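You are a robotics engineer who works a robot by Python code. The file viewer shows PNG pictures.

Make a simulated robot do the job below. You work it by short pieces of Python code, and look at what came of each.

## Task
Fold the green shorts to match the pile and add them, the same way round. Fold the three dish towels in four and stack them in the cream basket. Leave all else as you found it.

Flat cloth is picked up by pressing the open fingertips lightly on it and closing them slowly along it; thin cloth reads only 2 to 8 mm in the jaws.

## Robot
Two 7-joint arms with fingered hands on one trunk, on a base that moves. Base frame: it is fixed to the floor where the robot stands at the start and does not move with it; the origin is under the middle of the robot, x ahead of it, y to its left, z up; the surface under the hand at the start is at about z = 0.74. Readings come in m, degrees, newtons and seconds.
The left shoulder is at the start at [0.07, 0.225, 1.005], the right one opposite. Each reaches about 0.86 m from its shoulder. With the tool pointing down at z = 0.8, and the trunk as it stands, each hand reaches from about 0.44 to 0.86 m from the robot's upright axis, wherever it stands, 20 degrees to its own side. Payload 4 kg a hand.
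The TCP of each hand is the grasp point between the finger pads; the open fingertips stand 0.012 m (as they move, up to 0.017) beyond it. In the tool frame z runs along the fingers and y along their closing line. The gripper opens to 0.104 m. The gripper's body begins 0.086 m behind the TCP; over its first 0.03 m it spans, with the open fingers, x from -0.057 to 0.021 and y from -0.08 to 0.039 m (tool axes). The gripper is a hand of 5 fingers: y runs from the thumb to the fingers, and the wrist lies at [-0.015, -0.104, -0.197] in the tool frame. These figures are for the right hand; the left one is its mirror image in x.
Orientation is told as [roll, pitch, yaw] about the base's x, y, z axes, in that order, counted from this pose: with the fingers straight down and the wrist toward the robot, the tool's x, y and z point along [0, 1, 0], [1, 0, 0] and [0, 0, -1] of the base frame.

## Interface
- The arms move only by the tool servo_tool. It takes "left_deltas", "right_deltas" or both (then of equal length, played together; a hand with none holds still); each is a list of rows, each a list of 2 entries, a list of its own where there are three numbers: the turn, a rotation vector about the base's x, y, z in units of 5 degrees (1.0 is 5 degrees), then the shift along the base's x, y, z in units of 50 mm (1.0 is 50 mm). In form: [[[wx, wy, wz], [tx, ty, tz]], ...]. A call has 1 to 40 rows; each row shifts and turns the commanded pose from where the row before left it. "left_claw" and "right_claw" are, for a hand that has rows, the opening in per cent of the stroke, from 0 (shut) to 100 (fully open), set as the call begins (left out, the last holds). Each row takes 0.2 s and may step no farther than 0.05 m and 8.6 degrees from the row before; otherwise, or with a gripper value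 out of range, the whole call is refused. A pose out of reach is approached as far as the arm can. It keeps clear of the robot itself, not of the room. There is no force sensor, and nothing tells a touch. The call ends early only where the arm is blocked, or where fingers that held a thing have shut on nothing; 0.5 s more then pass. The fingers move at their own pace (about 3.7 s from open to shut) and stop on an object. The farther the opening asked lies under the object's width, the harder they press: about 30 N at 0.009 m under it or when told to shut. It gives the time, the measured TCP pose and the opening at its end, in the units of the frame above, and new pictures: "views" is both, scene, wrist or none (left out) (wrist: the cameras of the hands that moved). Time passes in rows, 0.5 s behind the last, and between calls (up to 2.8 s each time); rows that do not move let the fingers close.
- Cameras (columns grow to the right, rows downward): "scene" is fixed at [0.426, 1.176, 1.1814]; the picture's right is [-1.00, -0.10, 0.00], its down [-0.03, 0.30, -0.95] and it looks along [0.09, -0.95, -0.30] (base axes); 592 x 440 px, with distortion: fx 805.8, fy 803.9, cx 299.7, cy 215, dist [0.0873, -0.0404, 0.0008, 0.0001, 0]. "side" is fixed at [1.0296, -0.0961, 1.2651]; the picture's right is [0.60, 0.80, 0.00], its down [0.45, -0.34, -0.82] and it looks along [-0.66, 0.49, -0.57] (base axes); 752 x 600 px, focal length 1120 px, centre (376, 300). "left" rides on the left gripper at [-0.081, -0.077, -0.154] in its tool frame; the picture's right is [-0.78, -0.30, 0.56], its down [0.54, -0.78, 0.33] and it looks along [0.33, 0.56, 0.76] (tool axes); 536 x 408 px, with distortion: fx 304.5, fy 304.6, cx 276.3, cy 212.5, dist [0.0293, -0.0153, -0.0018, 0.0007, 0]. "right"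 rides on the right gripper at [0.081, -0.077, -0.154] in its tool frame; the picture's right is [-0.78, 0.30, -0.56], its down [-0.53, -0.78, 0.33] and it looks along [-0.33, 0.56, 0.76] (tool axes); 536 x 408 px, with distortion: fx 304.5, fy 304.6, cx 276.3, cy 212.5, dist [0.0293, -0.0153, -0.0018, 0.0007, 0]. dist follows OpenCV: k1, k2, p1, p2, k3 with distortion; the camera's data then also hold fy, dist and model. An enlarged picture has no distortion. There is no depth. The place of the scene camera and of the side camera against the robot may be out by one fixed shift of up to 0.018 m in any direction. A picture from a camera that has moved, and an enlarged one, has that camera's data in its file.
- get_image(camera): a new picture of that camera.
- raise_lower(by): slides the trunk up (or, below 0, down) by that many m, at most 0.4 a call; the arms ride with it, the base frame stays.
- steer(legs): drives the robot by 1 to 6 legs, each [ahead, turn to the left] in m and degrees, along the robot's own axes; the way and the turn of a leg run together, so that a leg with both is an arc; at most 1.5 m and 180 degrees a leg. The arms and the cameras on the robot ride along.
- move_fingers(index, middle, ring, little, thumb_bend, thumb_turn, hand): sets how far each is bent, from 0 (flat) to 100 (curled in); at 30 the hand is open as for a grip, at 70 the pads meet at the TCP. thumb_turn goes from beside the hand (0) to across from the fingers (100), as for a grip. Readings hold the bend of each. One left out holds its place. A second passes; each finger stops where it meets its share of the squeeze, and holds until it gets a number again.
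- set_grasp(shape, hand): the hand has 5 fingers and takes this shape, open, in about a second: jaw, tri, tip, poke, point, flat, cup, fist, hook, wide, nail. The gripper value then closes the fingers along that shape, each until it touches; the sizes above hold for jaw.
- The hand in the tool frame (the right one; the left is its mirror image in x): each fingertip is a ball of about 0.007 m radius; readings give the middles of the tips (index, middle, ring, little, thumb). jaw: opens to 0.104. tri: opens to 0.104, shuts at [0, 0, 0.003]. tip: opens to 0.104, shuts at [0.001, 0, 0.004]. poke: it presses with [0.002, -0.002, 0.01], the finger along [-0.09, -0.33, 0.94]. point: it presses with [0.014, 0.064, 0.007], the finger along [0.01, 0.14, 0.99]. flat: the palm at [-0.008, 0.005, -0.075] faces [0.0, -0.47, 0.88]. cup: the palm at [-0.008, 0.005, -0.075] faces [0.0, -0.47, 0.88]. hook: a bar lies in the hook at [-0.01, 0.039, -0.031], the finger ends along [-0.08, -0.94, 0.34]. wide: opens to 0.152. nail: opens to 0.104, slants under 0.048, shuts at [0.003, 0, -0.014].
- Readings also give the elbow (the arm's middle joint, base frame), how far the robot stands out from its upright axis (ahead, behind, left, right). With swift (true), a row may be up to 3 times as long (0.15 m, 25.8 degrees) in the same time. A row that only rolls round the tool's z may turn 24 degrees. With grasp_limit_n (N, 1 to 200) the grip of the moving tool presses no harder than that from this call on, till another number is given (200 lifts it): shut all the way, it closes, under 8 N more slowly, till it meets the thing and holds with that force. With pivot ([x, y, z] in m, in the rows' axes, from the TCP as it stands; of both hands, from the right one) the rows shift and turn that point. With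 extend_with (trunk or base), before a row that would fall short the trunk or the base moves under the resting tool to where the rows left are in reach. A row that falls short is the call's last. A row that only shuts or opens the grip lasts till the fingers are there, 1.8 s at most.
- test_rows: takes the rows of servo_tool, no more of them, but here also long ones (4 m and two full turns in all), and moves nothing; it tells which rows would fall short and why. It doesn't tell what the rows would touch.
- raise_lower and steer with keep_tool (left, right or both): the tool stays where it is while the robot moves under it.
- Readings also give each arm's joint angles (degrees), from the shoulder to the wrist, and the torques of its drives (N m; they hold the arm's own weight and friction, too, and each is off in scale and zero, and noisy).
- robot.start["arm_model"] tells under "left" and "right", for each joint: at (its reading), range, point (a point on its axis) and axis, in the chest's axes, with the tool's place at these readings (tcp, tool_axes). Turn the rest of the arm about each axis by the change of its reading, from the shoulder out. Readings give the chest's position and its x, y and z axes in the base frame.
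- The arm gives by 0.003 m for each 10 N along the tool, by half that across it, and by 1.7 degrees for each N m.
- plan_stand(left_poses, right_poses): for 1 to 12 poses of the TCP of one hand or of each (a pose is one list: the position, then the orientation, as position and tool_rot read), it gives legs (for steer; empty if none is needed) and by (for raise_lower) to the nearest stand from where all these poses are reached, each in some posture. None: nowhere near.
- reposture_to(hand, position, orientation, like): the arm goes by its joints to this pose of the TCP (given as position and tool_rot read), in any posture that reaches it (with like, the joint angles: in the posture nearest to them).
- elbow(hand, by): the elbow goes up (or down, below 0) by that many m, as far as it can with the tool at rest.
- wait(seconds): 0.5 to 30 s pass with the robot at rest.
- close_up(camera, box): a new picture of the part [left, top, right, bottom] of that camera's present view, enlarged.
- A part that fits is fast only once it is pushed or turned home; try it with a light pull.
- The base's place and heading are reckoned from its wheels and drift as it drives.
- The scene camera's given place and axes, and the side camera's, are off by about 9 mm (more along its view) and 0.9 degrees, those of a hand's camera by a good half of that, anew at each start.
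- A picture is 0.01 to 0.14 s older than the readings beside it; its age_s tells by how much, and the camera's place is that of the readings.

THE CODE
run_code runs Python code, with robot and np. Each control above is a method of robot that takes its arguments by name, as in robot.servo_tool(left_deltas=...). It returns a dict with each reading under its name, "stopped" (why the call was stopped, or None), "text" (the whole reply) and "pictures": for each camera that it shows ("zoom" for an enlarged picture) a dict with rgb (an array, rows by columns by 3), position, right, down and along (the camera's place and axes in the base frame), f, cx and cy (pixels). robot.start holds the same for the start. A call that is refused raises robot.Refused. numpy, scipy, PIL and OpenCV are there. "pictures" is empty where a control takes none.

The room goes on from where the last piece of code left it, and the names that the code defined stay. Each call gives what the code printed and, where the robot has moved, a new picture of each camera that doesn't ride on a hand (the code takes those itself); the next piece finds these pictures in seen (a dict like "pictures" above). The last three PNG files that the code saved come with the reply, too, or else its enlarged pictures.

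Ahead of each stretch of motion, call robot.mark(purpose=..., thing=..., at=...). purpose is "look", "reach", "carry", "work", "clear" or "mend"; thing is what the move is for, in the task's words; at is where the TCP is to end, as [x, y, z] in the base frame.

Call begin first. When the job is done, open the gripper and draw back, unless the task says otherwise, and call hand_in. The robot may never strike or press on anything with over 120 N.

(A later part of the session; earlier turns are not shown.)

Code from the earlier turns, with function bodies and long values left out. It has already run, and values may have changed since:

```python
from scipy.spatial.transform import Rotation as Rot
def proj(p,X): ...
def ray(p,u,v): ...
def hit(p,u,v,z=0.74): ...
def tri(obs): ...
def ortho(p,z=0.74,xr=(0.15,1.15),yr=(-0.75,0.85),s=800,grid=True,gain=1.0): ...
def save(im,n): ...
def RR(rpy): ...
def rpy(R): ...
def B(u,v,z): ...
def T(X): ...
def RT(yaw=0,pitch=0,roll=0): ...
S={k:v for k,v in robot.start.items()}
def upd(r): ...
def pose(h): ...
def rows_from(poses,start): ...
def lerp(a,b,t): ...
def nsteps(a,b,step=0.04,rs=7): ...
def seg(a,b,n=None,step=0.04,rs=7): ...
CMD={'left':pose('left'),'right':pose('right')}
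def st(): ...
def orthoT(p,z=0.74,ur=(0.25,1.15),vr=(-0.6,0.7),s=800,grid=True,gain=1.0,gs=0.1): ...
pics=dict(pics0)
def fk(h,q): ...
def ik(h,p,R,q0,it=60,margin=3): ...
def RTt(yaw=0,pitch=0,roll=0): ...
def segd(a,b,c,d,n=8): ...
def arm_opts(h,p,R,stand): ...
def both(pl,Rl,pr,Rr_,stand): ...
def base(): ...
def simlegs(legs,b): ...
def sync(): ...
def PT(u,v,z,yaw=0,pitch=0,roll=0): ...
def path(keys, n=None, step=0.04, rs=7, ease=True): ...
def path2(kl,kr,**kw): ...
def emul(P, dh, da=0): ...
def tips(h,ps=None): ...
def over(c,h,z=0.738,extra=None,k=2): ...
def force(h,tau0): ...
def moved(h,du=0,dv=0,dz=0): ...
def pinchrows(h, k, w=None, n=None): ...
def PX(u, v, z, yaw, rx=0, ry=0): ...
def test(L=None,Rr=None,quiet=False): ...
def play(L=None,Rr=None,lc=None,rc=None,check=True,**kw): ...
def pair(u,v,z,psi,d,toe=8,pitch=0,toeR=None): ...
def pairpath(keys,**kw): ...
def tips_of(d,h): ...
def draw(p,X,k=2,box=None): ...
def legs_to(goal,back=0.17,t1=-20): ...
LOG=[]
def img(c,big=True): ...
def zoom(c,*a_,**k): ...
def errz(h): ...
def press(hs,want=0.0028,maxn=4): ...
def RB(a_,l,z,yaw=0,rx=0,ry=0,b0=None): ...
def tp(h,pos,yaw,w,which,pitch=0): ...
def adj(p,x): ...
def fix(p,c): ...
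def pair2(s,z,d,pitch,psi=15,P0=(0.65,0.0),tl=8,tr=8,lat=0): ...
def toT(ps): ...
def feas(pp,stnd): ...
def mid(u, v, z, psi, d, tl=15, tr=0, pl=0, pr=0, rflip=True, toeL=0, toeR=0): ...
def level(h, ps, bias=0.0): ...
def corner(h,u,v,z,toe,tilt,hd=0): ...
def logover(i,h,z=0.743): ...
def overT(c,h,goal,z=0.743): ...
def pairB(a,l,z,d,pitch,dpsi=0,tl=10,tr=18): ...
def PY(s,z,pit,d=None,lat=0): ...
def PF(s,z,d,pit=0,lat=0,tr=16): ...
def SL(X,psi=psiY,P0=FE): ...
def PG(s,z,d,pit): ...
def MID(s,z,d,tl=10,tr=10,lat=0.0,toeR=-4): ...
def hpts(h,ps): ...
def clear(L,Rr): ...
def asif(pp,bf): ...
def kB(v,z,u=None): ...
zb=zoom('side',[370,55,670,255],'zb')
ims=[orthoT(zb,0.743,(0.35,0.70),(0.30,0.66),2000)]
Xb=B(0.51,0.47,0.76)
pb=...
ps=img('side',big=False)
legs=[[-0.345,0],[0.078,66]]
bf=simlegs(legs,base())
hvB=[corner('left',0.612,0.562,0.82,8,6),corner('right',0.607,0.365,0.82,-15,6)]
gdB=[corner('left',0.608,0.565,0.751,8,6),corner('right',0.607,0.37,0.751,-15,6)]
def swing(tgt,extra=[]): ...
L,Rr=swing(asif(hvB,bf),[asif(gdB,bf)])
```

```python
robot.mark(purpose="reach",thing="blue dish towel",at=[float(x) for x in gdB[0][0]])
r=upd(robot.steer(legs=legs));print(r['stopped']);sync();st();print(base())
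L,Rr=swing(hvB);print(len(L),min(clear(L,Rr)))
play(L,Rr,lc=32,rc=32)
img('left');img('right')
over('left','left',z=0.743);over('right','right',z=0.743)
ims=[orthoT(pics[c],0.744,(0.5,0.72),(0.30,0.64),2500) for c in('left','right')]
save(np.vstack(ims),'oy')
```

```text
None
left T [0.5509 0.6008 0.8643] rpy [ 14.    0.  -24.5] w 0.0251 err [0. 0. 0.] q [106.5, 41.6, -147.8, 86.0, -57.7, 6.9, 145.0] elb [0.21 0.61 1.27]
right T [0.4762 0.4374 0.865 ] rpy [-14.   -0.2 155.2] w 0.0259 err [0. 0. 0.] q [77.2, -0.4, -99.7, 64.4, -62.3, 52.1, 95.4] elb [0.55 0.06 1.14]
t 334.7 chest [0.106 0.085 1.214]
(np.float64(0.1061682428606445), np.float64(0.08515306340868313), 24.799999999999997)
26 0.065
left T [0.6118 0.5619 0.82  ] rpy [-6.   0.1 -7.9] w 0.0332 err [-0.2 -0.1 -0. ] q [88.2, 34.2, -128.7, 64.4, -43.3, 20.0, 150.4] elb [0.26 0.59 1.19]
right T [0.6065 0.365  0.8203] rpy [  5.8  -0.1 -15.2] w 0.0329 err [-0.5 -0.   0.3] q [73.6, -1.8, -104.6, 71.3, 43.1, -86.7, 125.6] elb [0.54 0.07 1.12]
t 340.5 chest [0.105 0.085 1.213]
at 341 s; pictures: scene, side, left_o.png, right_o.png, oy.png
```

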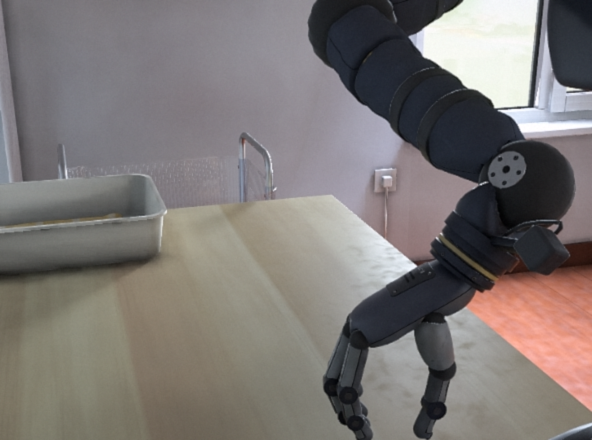

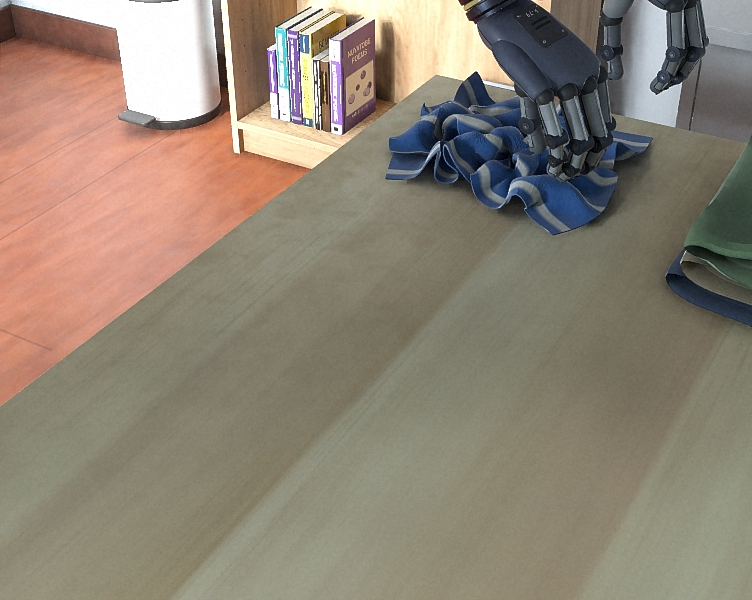

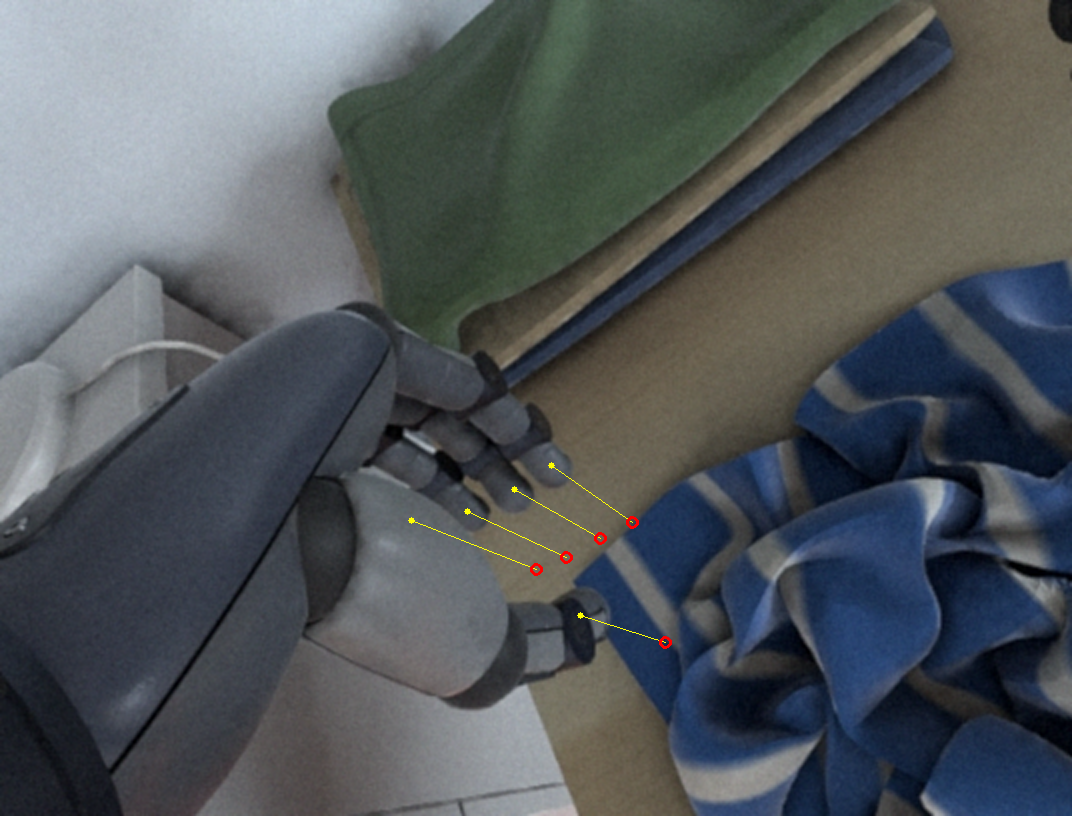

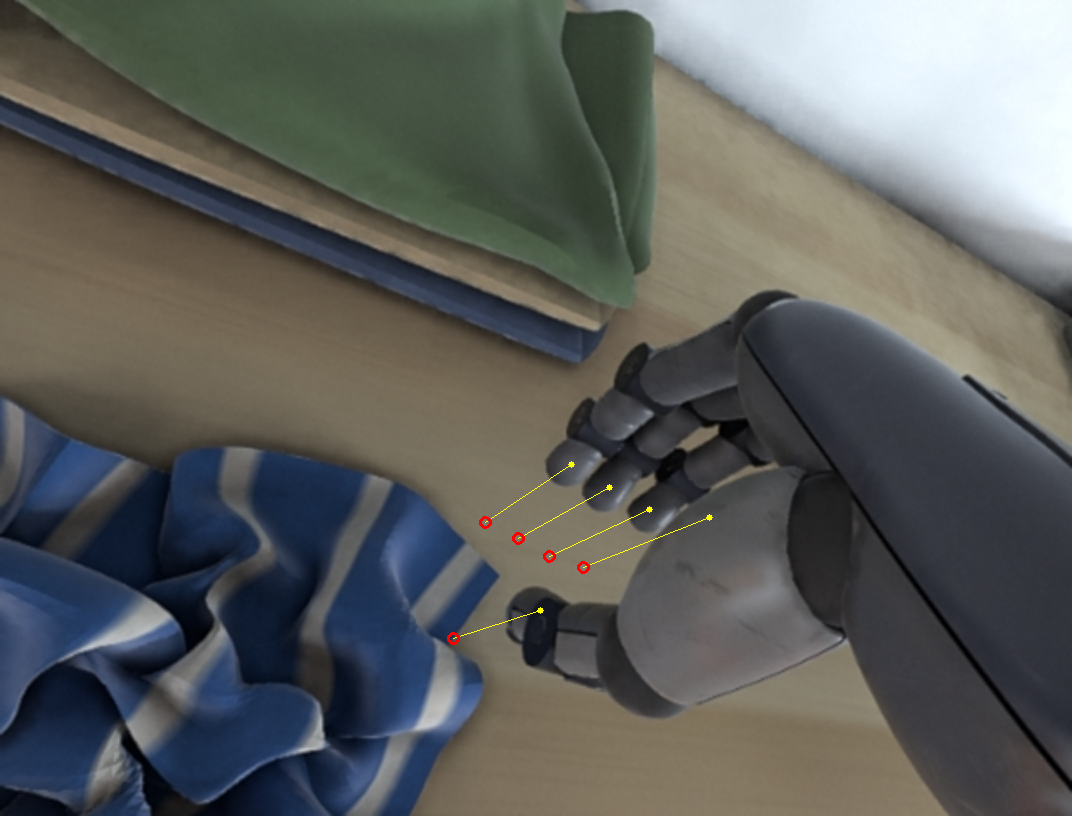

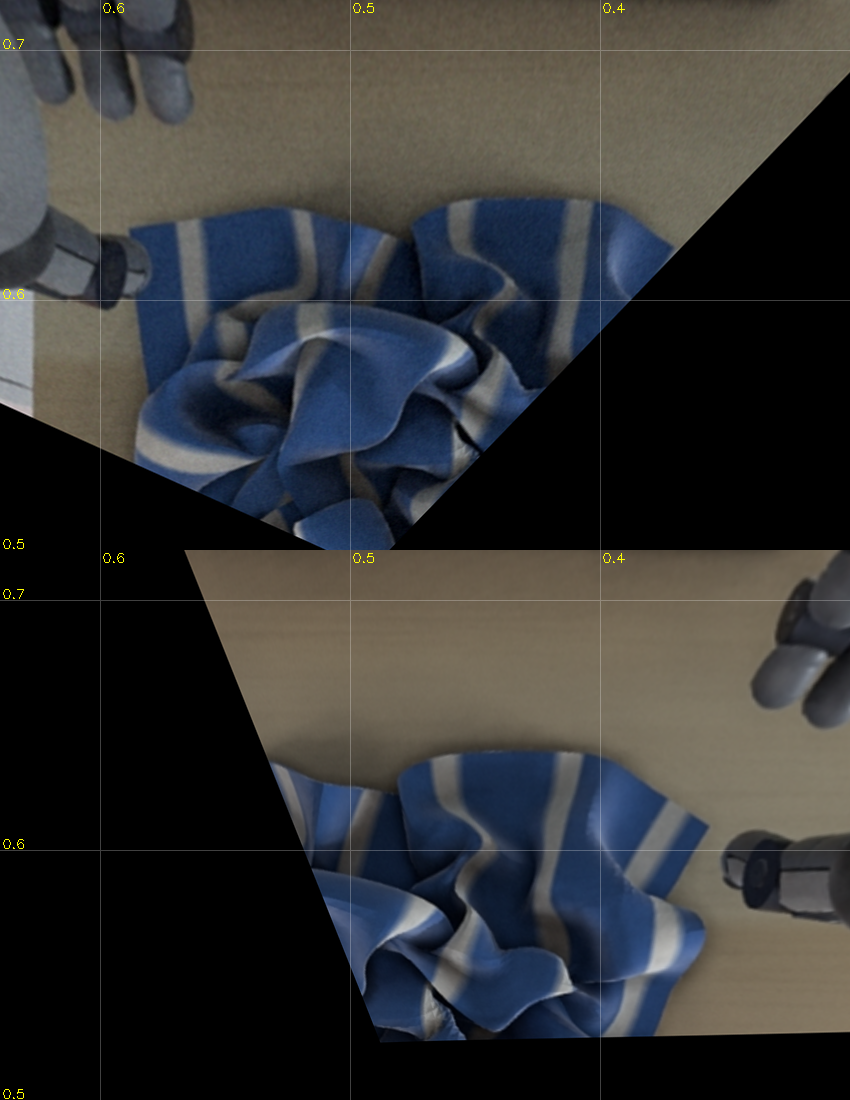

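```python
gl=level('left',corner('left',0.615,0.566,0.7515,12,7));gr=level('right',corner('right',0.609,0.379,0.7515,-18,7))
al=(gl[0]+B(0.004,0.001,0.02),gl[1]);ar=(gr[0]+B(0.004,-0.003,0.02),gr[1])
L,Rr=path2([CMD['left'],al,gl],[CMD['right'],ar,gr],step=0.016);print(clear(L,Rr))
play(L,Rr);press(['left','right'])
img('left');img('right');zoom('side',[470,90,720,260],'z1');
```

```text
[0.066, 0.068, 0.07, 0.072, 0.07, 0.069]
left T [0.6151 0.5669 0.7556] rpy [ -6.9  -3.9 -11.9] w 0.0335 err [0.1 0.9 4.1] q [70.2, 32.3, -109.3, 48.9, -37.7, 25.5, 126.8] elb [0.25 0.58 1.11]
right T [0.6081 0.3795 0.7534] rpy [  7.1  -2.1 -18. ] w 0.0332 err [-0.9  0.5  1.9] q [58.4, -7.9, -94.5, 54.7, 24.5, -84.0, 121.0] elb [0.49 0.08 1.04]
t 342.2 chest [0.104 0.084 1.214]
left T [0.6151 0.5668 0.7559] rpy [ -6.8  -3.9 -11.9] w 0.0327 err [0.1 0.8 4.4] q [70.3, 32.3, -109.4, 48.8, -37.8, 25.5, 126.9] elb [0.25 0.58 1.11]
right T [0.6081 0.3796 0.7537] rpy [  7.3  -2.  -18. ] w 0.0324 err [-0.9  0.6  3.1] q [58.4, -7.8, -94.4, 54.8, 24.5, -83.9, 120.9] elb [0.49 0.08 1.04]
t 342.9 chest [0.104 0.084 1.214]
at 343 s; pictures: scene, side, left.png, right.png, z1.png
```

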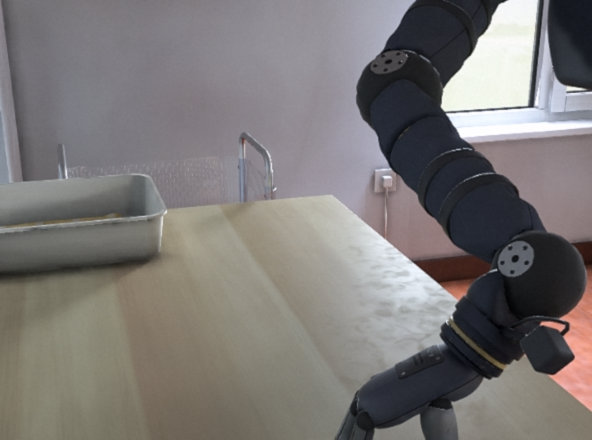

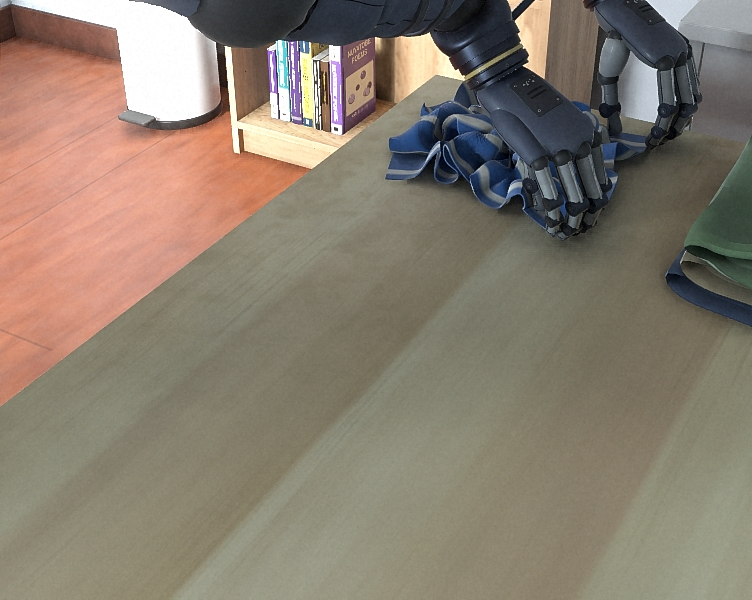

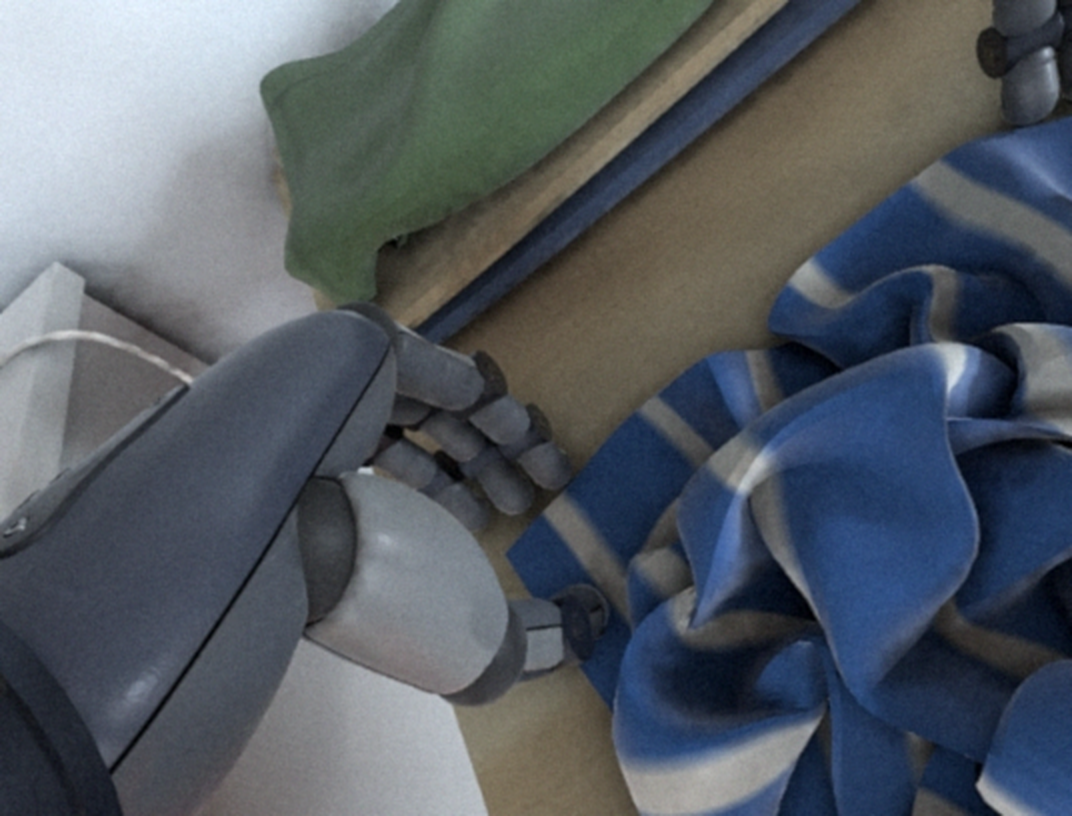

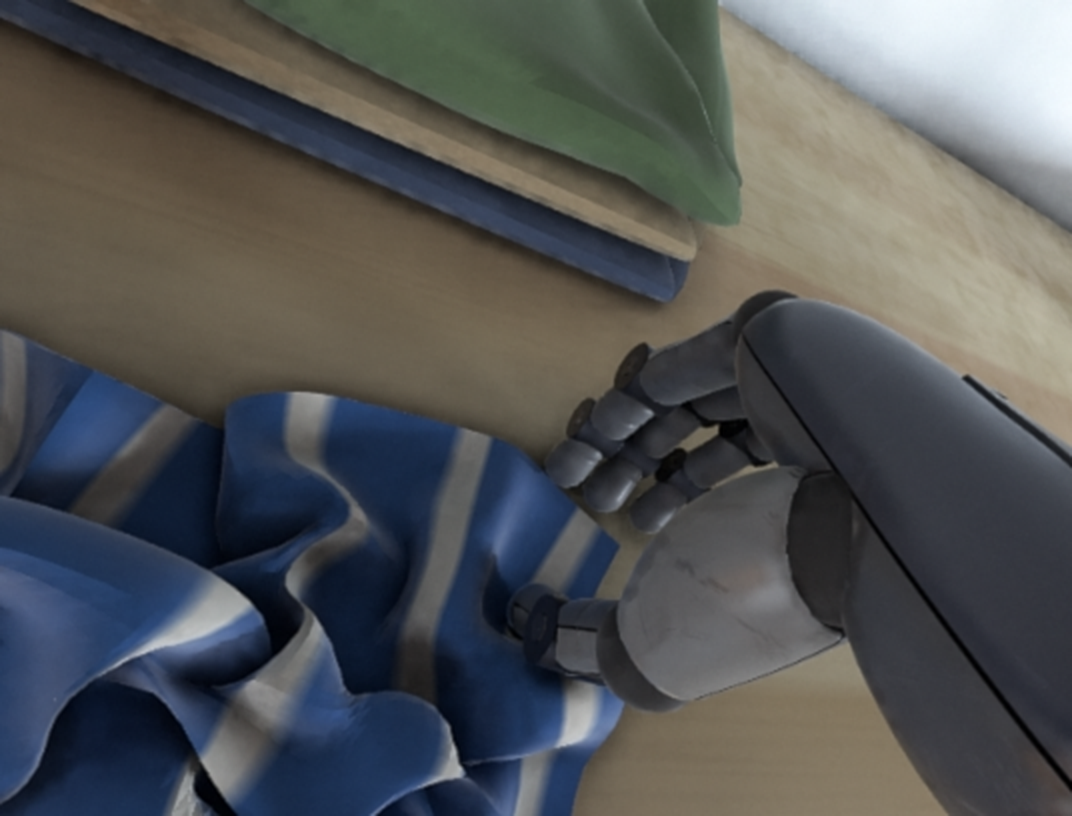

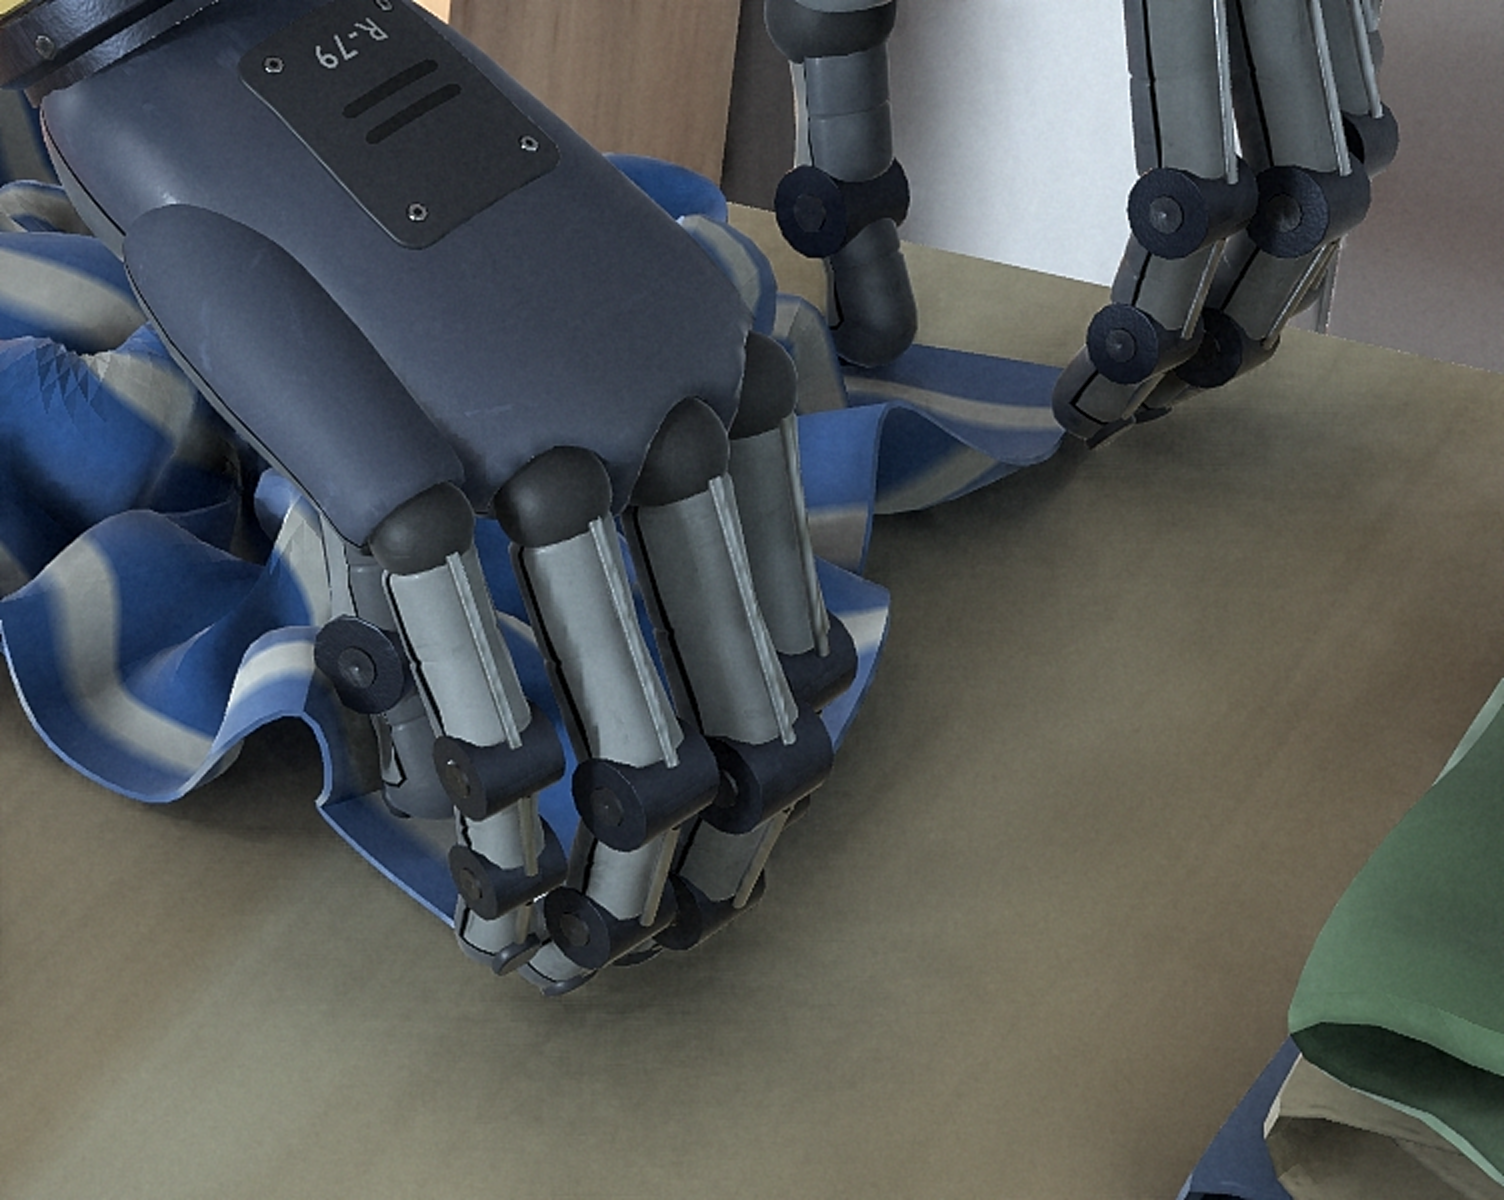

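```python
play([CMD['left']]*8,[CMD['right']]*8,lc=0,rc=0,check=False)
img('left',big=False);img('right',big=False);save(np.hstack([pics['left']['rgb'],pics['right']['rgb']]),'lr')
robot.mark(purpose="carry",thing="blue dish towel",at=[float(x) for x in B(0.60,0.565,0.85)])
kl=[CMD['left'],moved('left',0,0,0.02),corner('left',0.60,0.565,0.85,6,3)]
kr=[CMD['right'],moved('right',0,-0.001,0.02),corner('right',0.615,0.345,0.85,-2,3)]
L,Rr=path2(kl,kr,step=0.014);print(min(clear(L,Rr)))
play(L,Rr)
img('left');img('right');
```

```text
left T [0.6149 0.5661 0.7542] rpy [ -6.9  -4.1 -11.9] w 0.0 err [-0.1  0.1  2.7] q [69.9, 32.4, -109.1, 48.9, -37.7, 25.3, 126.5] elb [0.25 0.58 1.11]
right T [0.6077 0.3804 0.7538] rpy [  7.3  -2.1 -17.9] w 0.0 err [-1.3  1.4  3.2] q [58.4, -7.8, -94.4, 54.9, 24.4, -84.0, 121.0] elb [0.49 0.08 1.04]
t 346.4 chest [0.104 0.084 1.214]
0.067
left T [0.5995 0.5654 0.8504] rpy [-3.   0.  -5.8] w 0.0 err [-0.5  0.4  0.4] q [99.2, 33.9, -141.5, 74.1, -45.1, 13.1, 160.0] elb [0.26 0.59 1.24]
right T [0.6147 0.3453 0.8499] rpy [ 3.1  0.3 -2.1] w 0.0 err [-0.3  0.3 -0.1] q [68.0, 7.1, -91.0, 81.8, 32.5, -89.9, 106.0] elb [0.55 0.02 1.09]
t 348.8 chest [0.105 0.085 1.213]
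at 349 s; pictures: scene, side, lr.png, left.png, right.png
```

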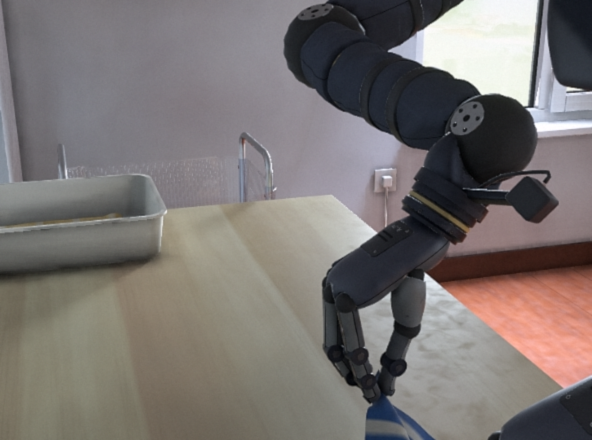

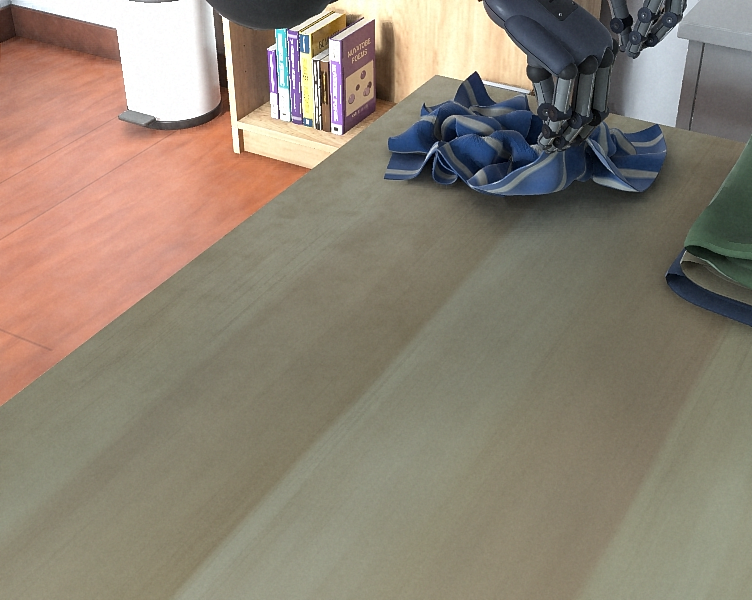

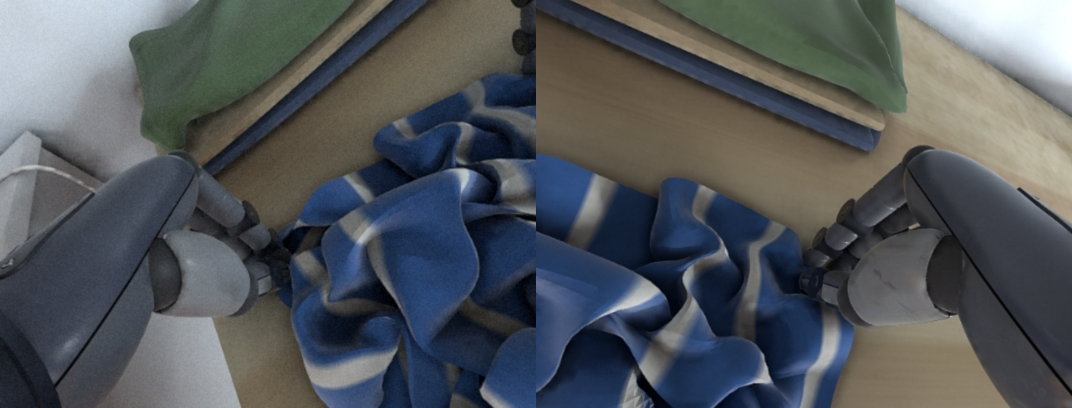

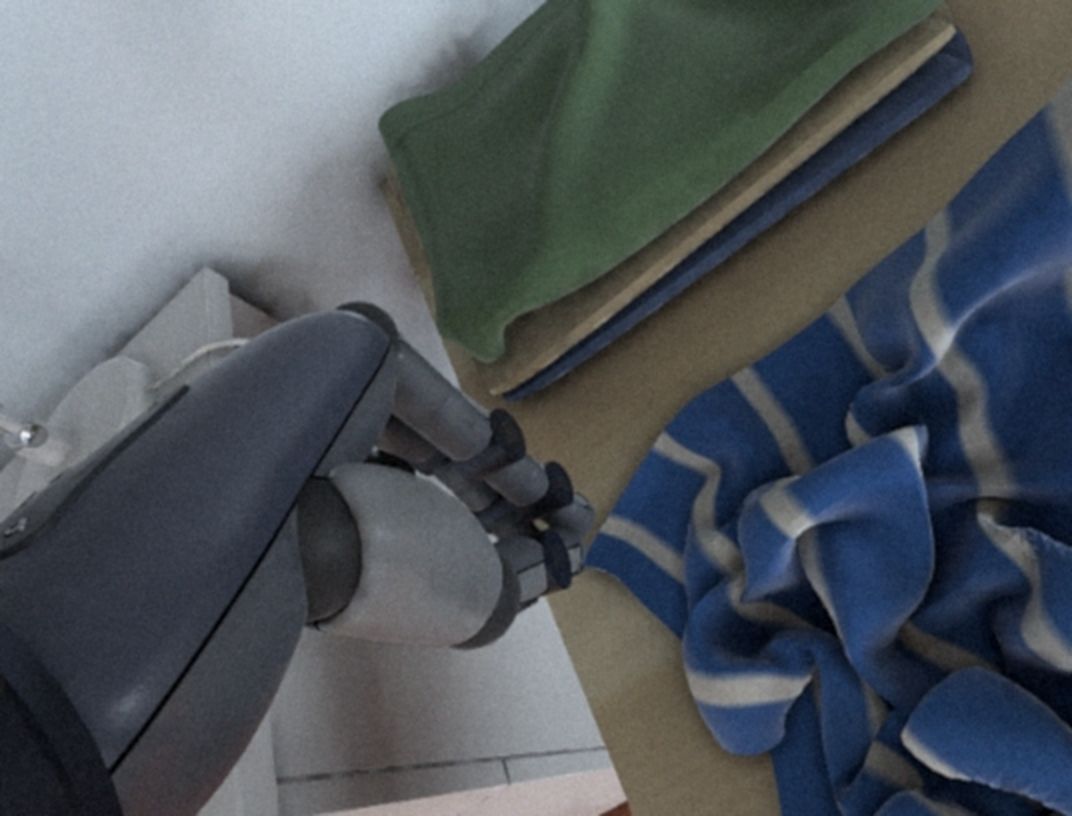

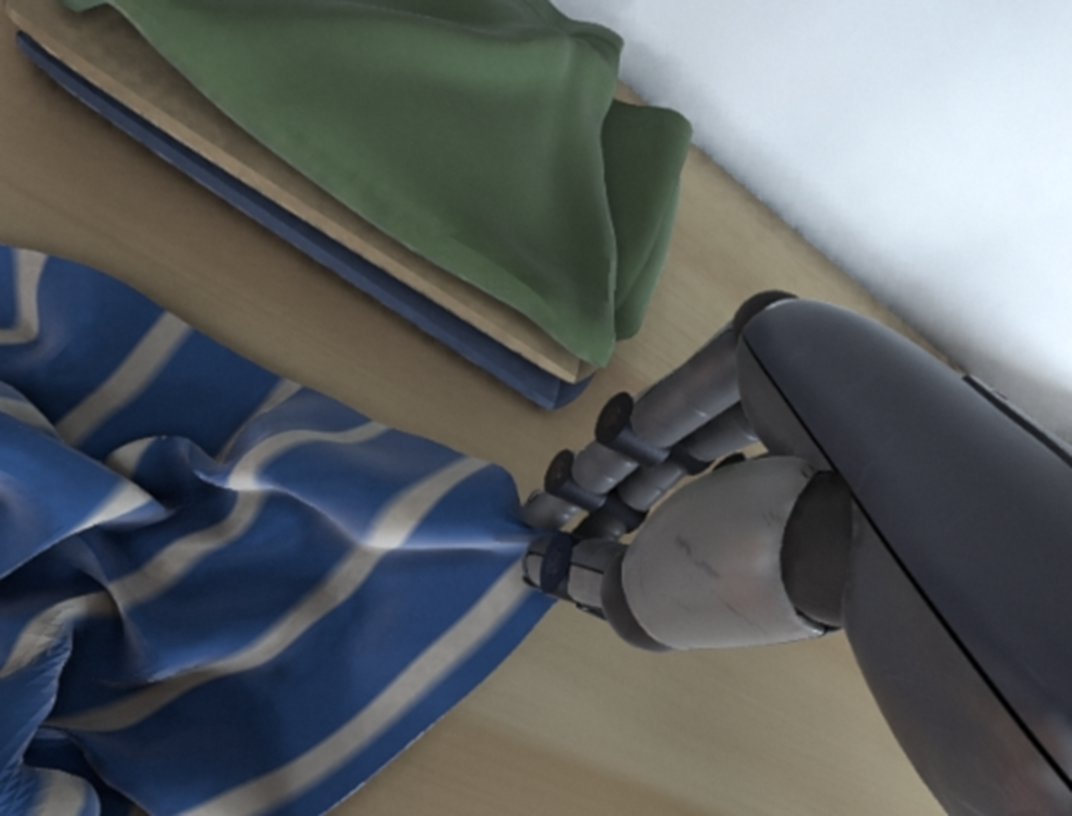

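```python
z1=zoom('side',[570,90,700,200],'z1')
save(orthoT(pics['left'],0.744,(0.5,0.72),(0.42,0.66),3500),'oy')
z2=zoom('left',[270,190,400,340],'z2')
```

```text
at 349 s; pictures: z1.png, oy.png, z2.png
```

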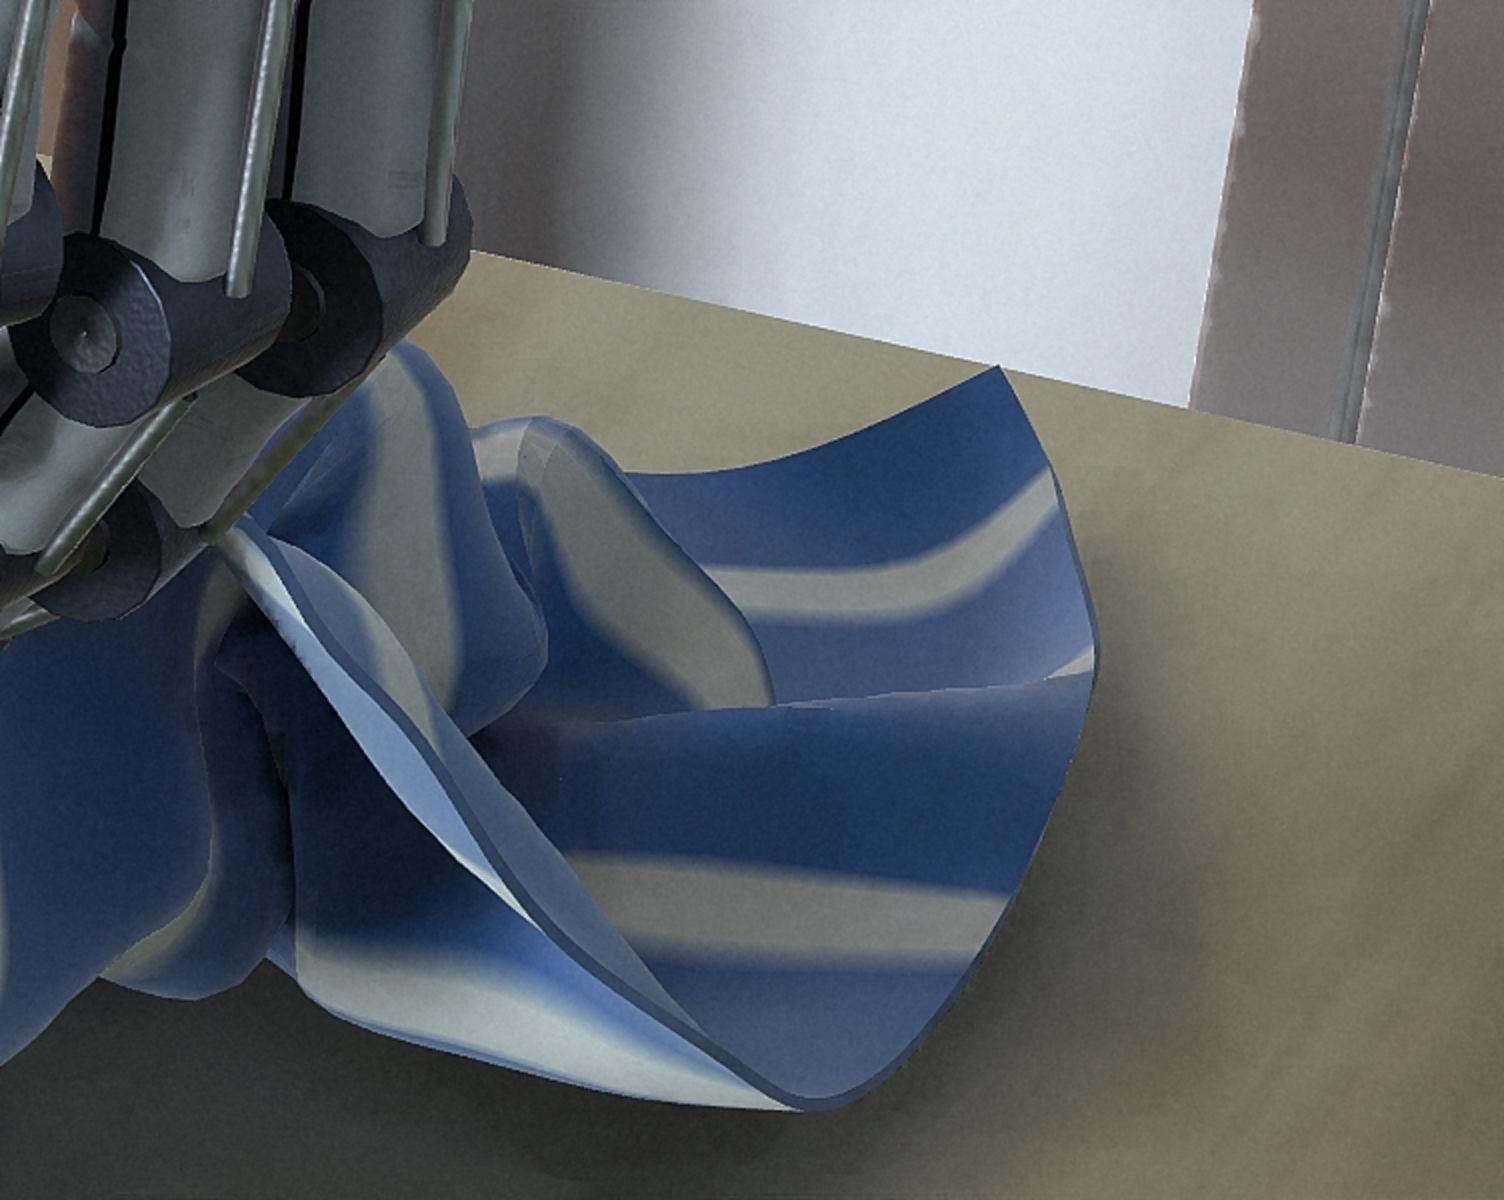

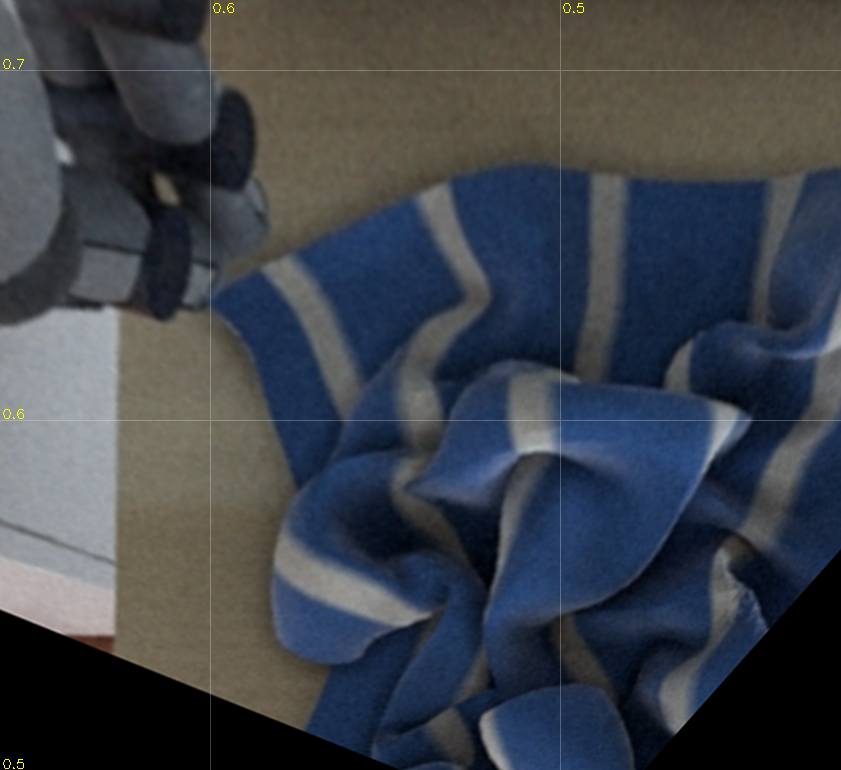

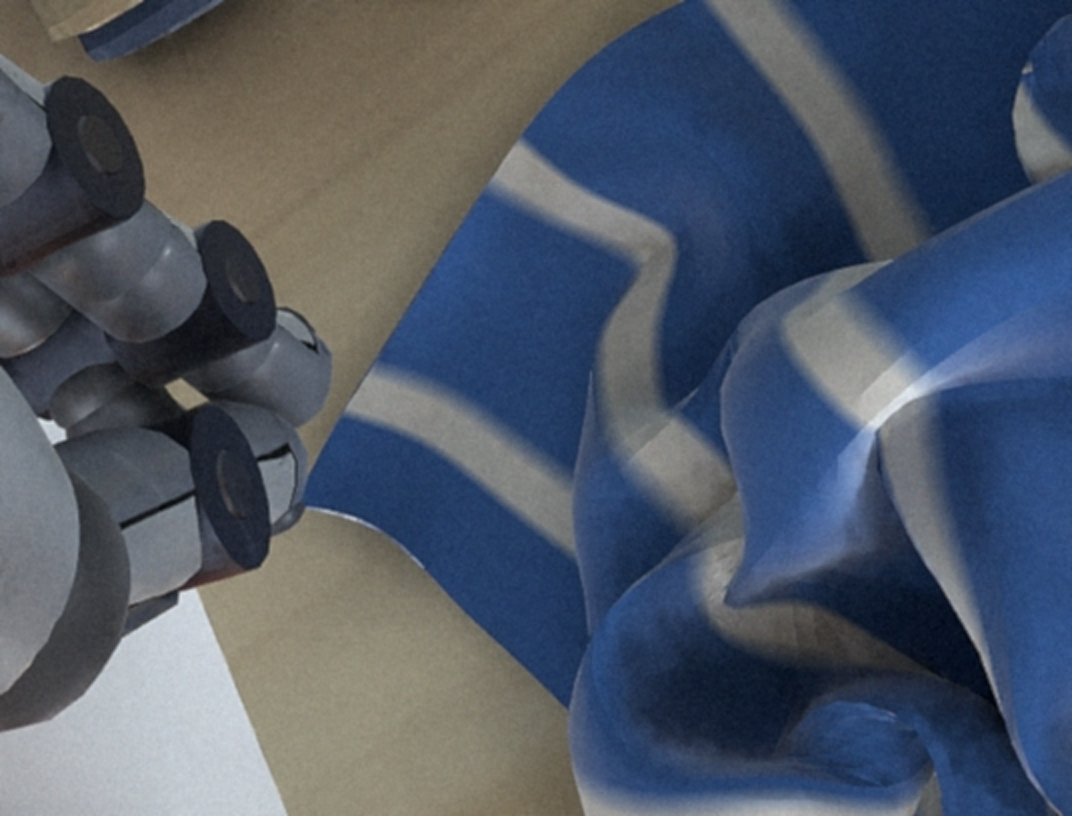

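```python
for nm,a,b in [('corner',(1000,366),(298,508)),('stripe1',(1052,480),(357,392)),('stripe2',(1095,660),(505,165))]:
    X,e=tri([(z1,*a),(z2,*b)]);print(nm,T(X).round(4),e)
print([T(hit(z2,*a,0.744)).round(4) for a in[(420,565),(490,640),(567,708),(470,445),(570,520)]])
print(S['left_joint angles'],robot.start['arm_model']['left'] if False else '')
```

```text
corner [0.6237 0.5941 0.7594] [0.0023, 0.0023]
stripe1 [0.6354 0.5758 0.7581] [0.0025, 0.0025]
stripe2 [0.6527 0.5333 0.762 ] [0.0019, 0.0019]
[array([0.6117, 0.5858, 0.744 ]), array([0.5948, 0.581 , 0.744 ]), array([0.5795, 0.5749, 0.744 ]), array([0.6244, 0.568 , 0.744 ]), array([0.6041, 0.5594, 0.744 ])]
[99.2, 33.9, -141.5, 74.1, -45.1, 13.1, 160.0]
at 349 s; pictures: none, as the robot has not moved
```

```python
yw=14;th=np.array([0.599,0.570]);f=np.array([np.cos(np.radians(yw)),np.sin(np.radians(yw))])
c0=th+0.0275*f
hl=corner('left',c0[0]+0.003,c0[1]+0.002,0.79,-yw,3);gl=corner('left',c0[0],c0[1],0.7512,-yw,3)
L=path([CMD['left'],hl,gl],step=0.012,rs=3);print(len(L),clear(L,[CMD['right']]*len(L)));test(L,None)
print([j['range'] for j in robot.start['arm_model']['left']['joints']] if 'joints' in robot.start['arm_model']['left'] else robot.start['arm_model']['left'].keys())
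```

```text
12 [0.082, 0.081, 0.08, 0.081, 0.083, 0.087, 0.093, 0.099, 0.105, 0.111, 0.117, 0.123]
left hand would fall short: row 5, 6, 7 (row 5: joint 3, 7 at its end (1 is at the shoulder); short by 0.006 m and 2.0 degrees; another posture of the arm reaches the last pose; with extend_with the robot looks for a place from which the rows are in reach)
dict_keys(['at', 'range', 'point', 'axis', 'slides', 'tcp', 'tool_axes'])
at 349 s; pictures: scene, side
```

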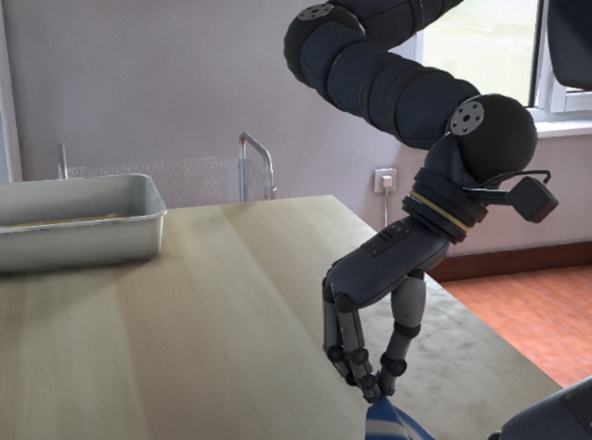

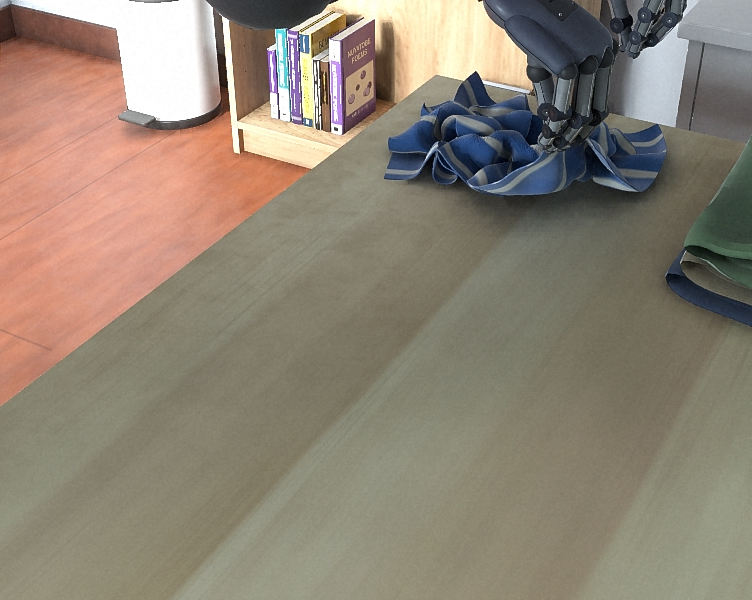

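```python
print(robot.start['arm_model']['left']['range'])
for yw in (14,8,2):
    f=np.array([np.cos(np.radians(yw)),np.sin(np.radians(yw))]);c0=th+0.0275*f
    h0=corner('left',c0[0],c0[1]+0.002,0.81,4,3)
    hl=corner('left',c0[0]+0.003,c0[1]+0.002,0.785,-yw,3);gl=corner('left',c0[0],c0[1],0.7512,-yw,3)
    L=path([CMD['left'],h0,hl,gl],step=0.012,rs=4);print(yw,len(L));test(L,None)
```

```text
[[-66.0, 170.0], [-23.0, 147.0], [-147.0, 147.0], [2.0, 144.0], [-164.0, 164.0], [-115.0, 115.0], [-172.0, 172.0]]
14 14
left hand would fall short: row 9, 10 (row 9: joint 3, 7 at its end (1 is at the shoulder); short by 0.005 m and 4.0 degrees; another posture of the arm reaches the last pose; with extend_with the robot looks for a place from which the rows are in reach)
8 12
every row is in reach
2 11
every row is in reach
at 349 s; pictures: scene, side
```

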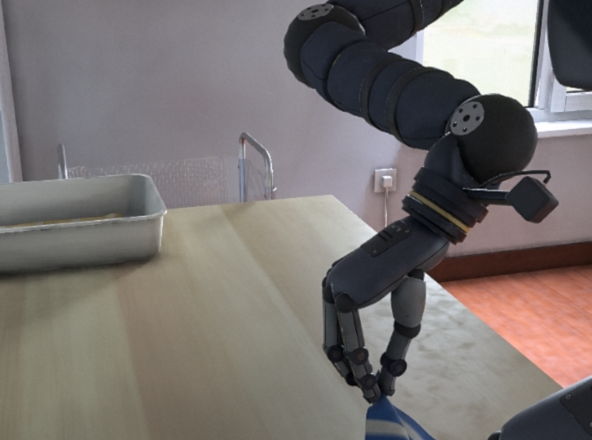

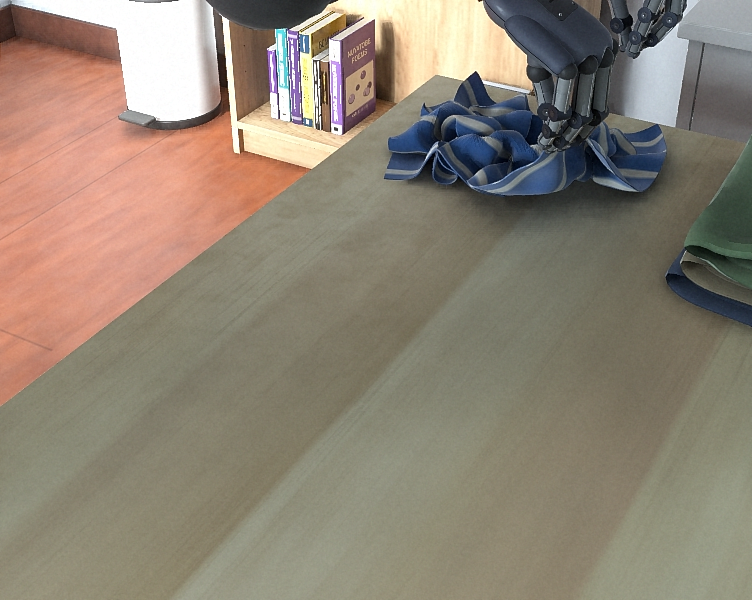

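```python
yw=8;f=np.array([np.cos(np.radians(yw)),np.sin(np.radians(yw))]);c0=th+0.0275*f
h0=corner('left',c0[0],c0[1]+0.002,0.81,4,3)
hl=corner('left',c0[0]+0.003,c0[1]+0.002,0.785,-yw,3);gl=corner('left',c0[0],c0[1],0.7512,-yw,3)
gl2=(gl[0]-B(*(0.02*f),0),gl[1])
ksH=[pairB(0.615,0.055,0.90,0.24,14,-17,8,8),pairB(0.60,0.05,1.0,0.255,24,-12,8,8),pairB(0.60,0.04,1.14,0.265,35,-5,8,8),pairB(0.61,0.03,1.285,0.268,45,5,8,8)]
for kk in ksH: print(T(kk[0][0]).round(3),T(kk[1][0]).round(3))
L=path([CMD['left'],h0,hl,gl,gl2,(gl2[0]+[0,0,0.02],gl2[1])]+[k[0] for k in ksH],step=0.025,rs=5);print(len(L));test(L,None)
Rr=path([CMD['right']]+[k[1] for k in ksH],step=0.03);test(None,Rr)
```

```text
[0.625 0.512 0.9  ] [0.658 0.274 0.9  ]
[0.602 0.506 1.   ] [0.658 0.258 1.   ]
[0.589 0.498 1.14 ] [0.679 0.248 1.14 ]
[0.581 0.484 1.285] [0.714 0.252 1.285]
33
left hand would fall short: row 9, 11, 12, 13, 14 (row 9: joint 3, 7 at its end (1 is at the shoulder); short by 0.012 m and 1.0 degrees; another posture of the arm reaches the last pose; with extend_with the robot looks for a place from which the rows are in reach)
every row is in reach
at 349 s; pictures: scene, side
```

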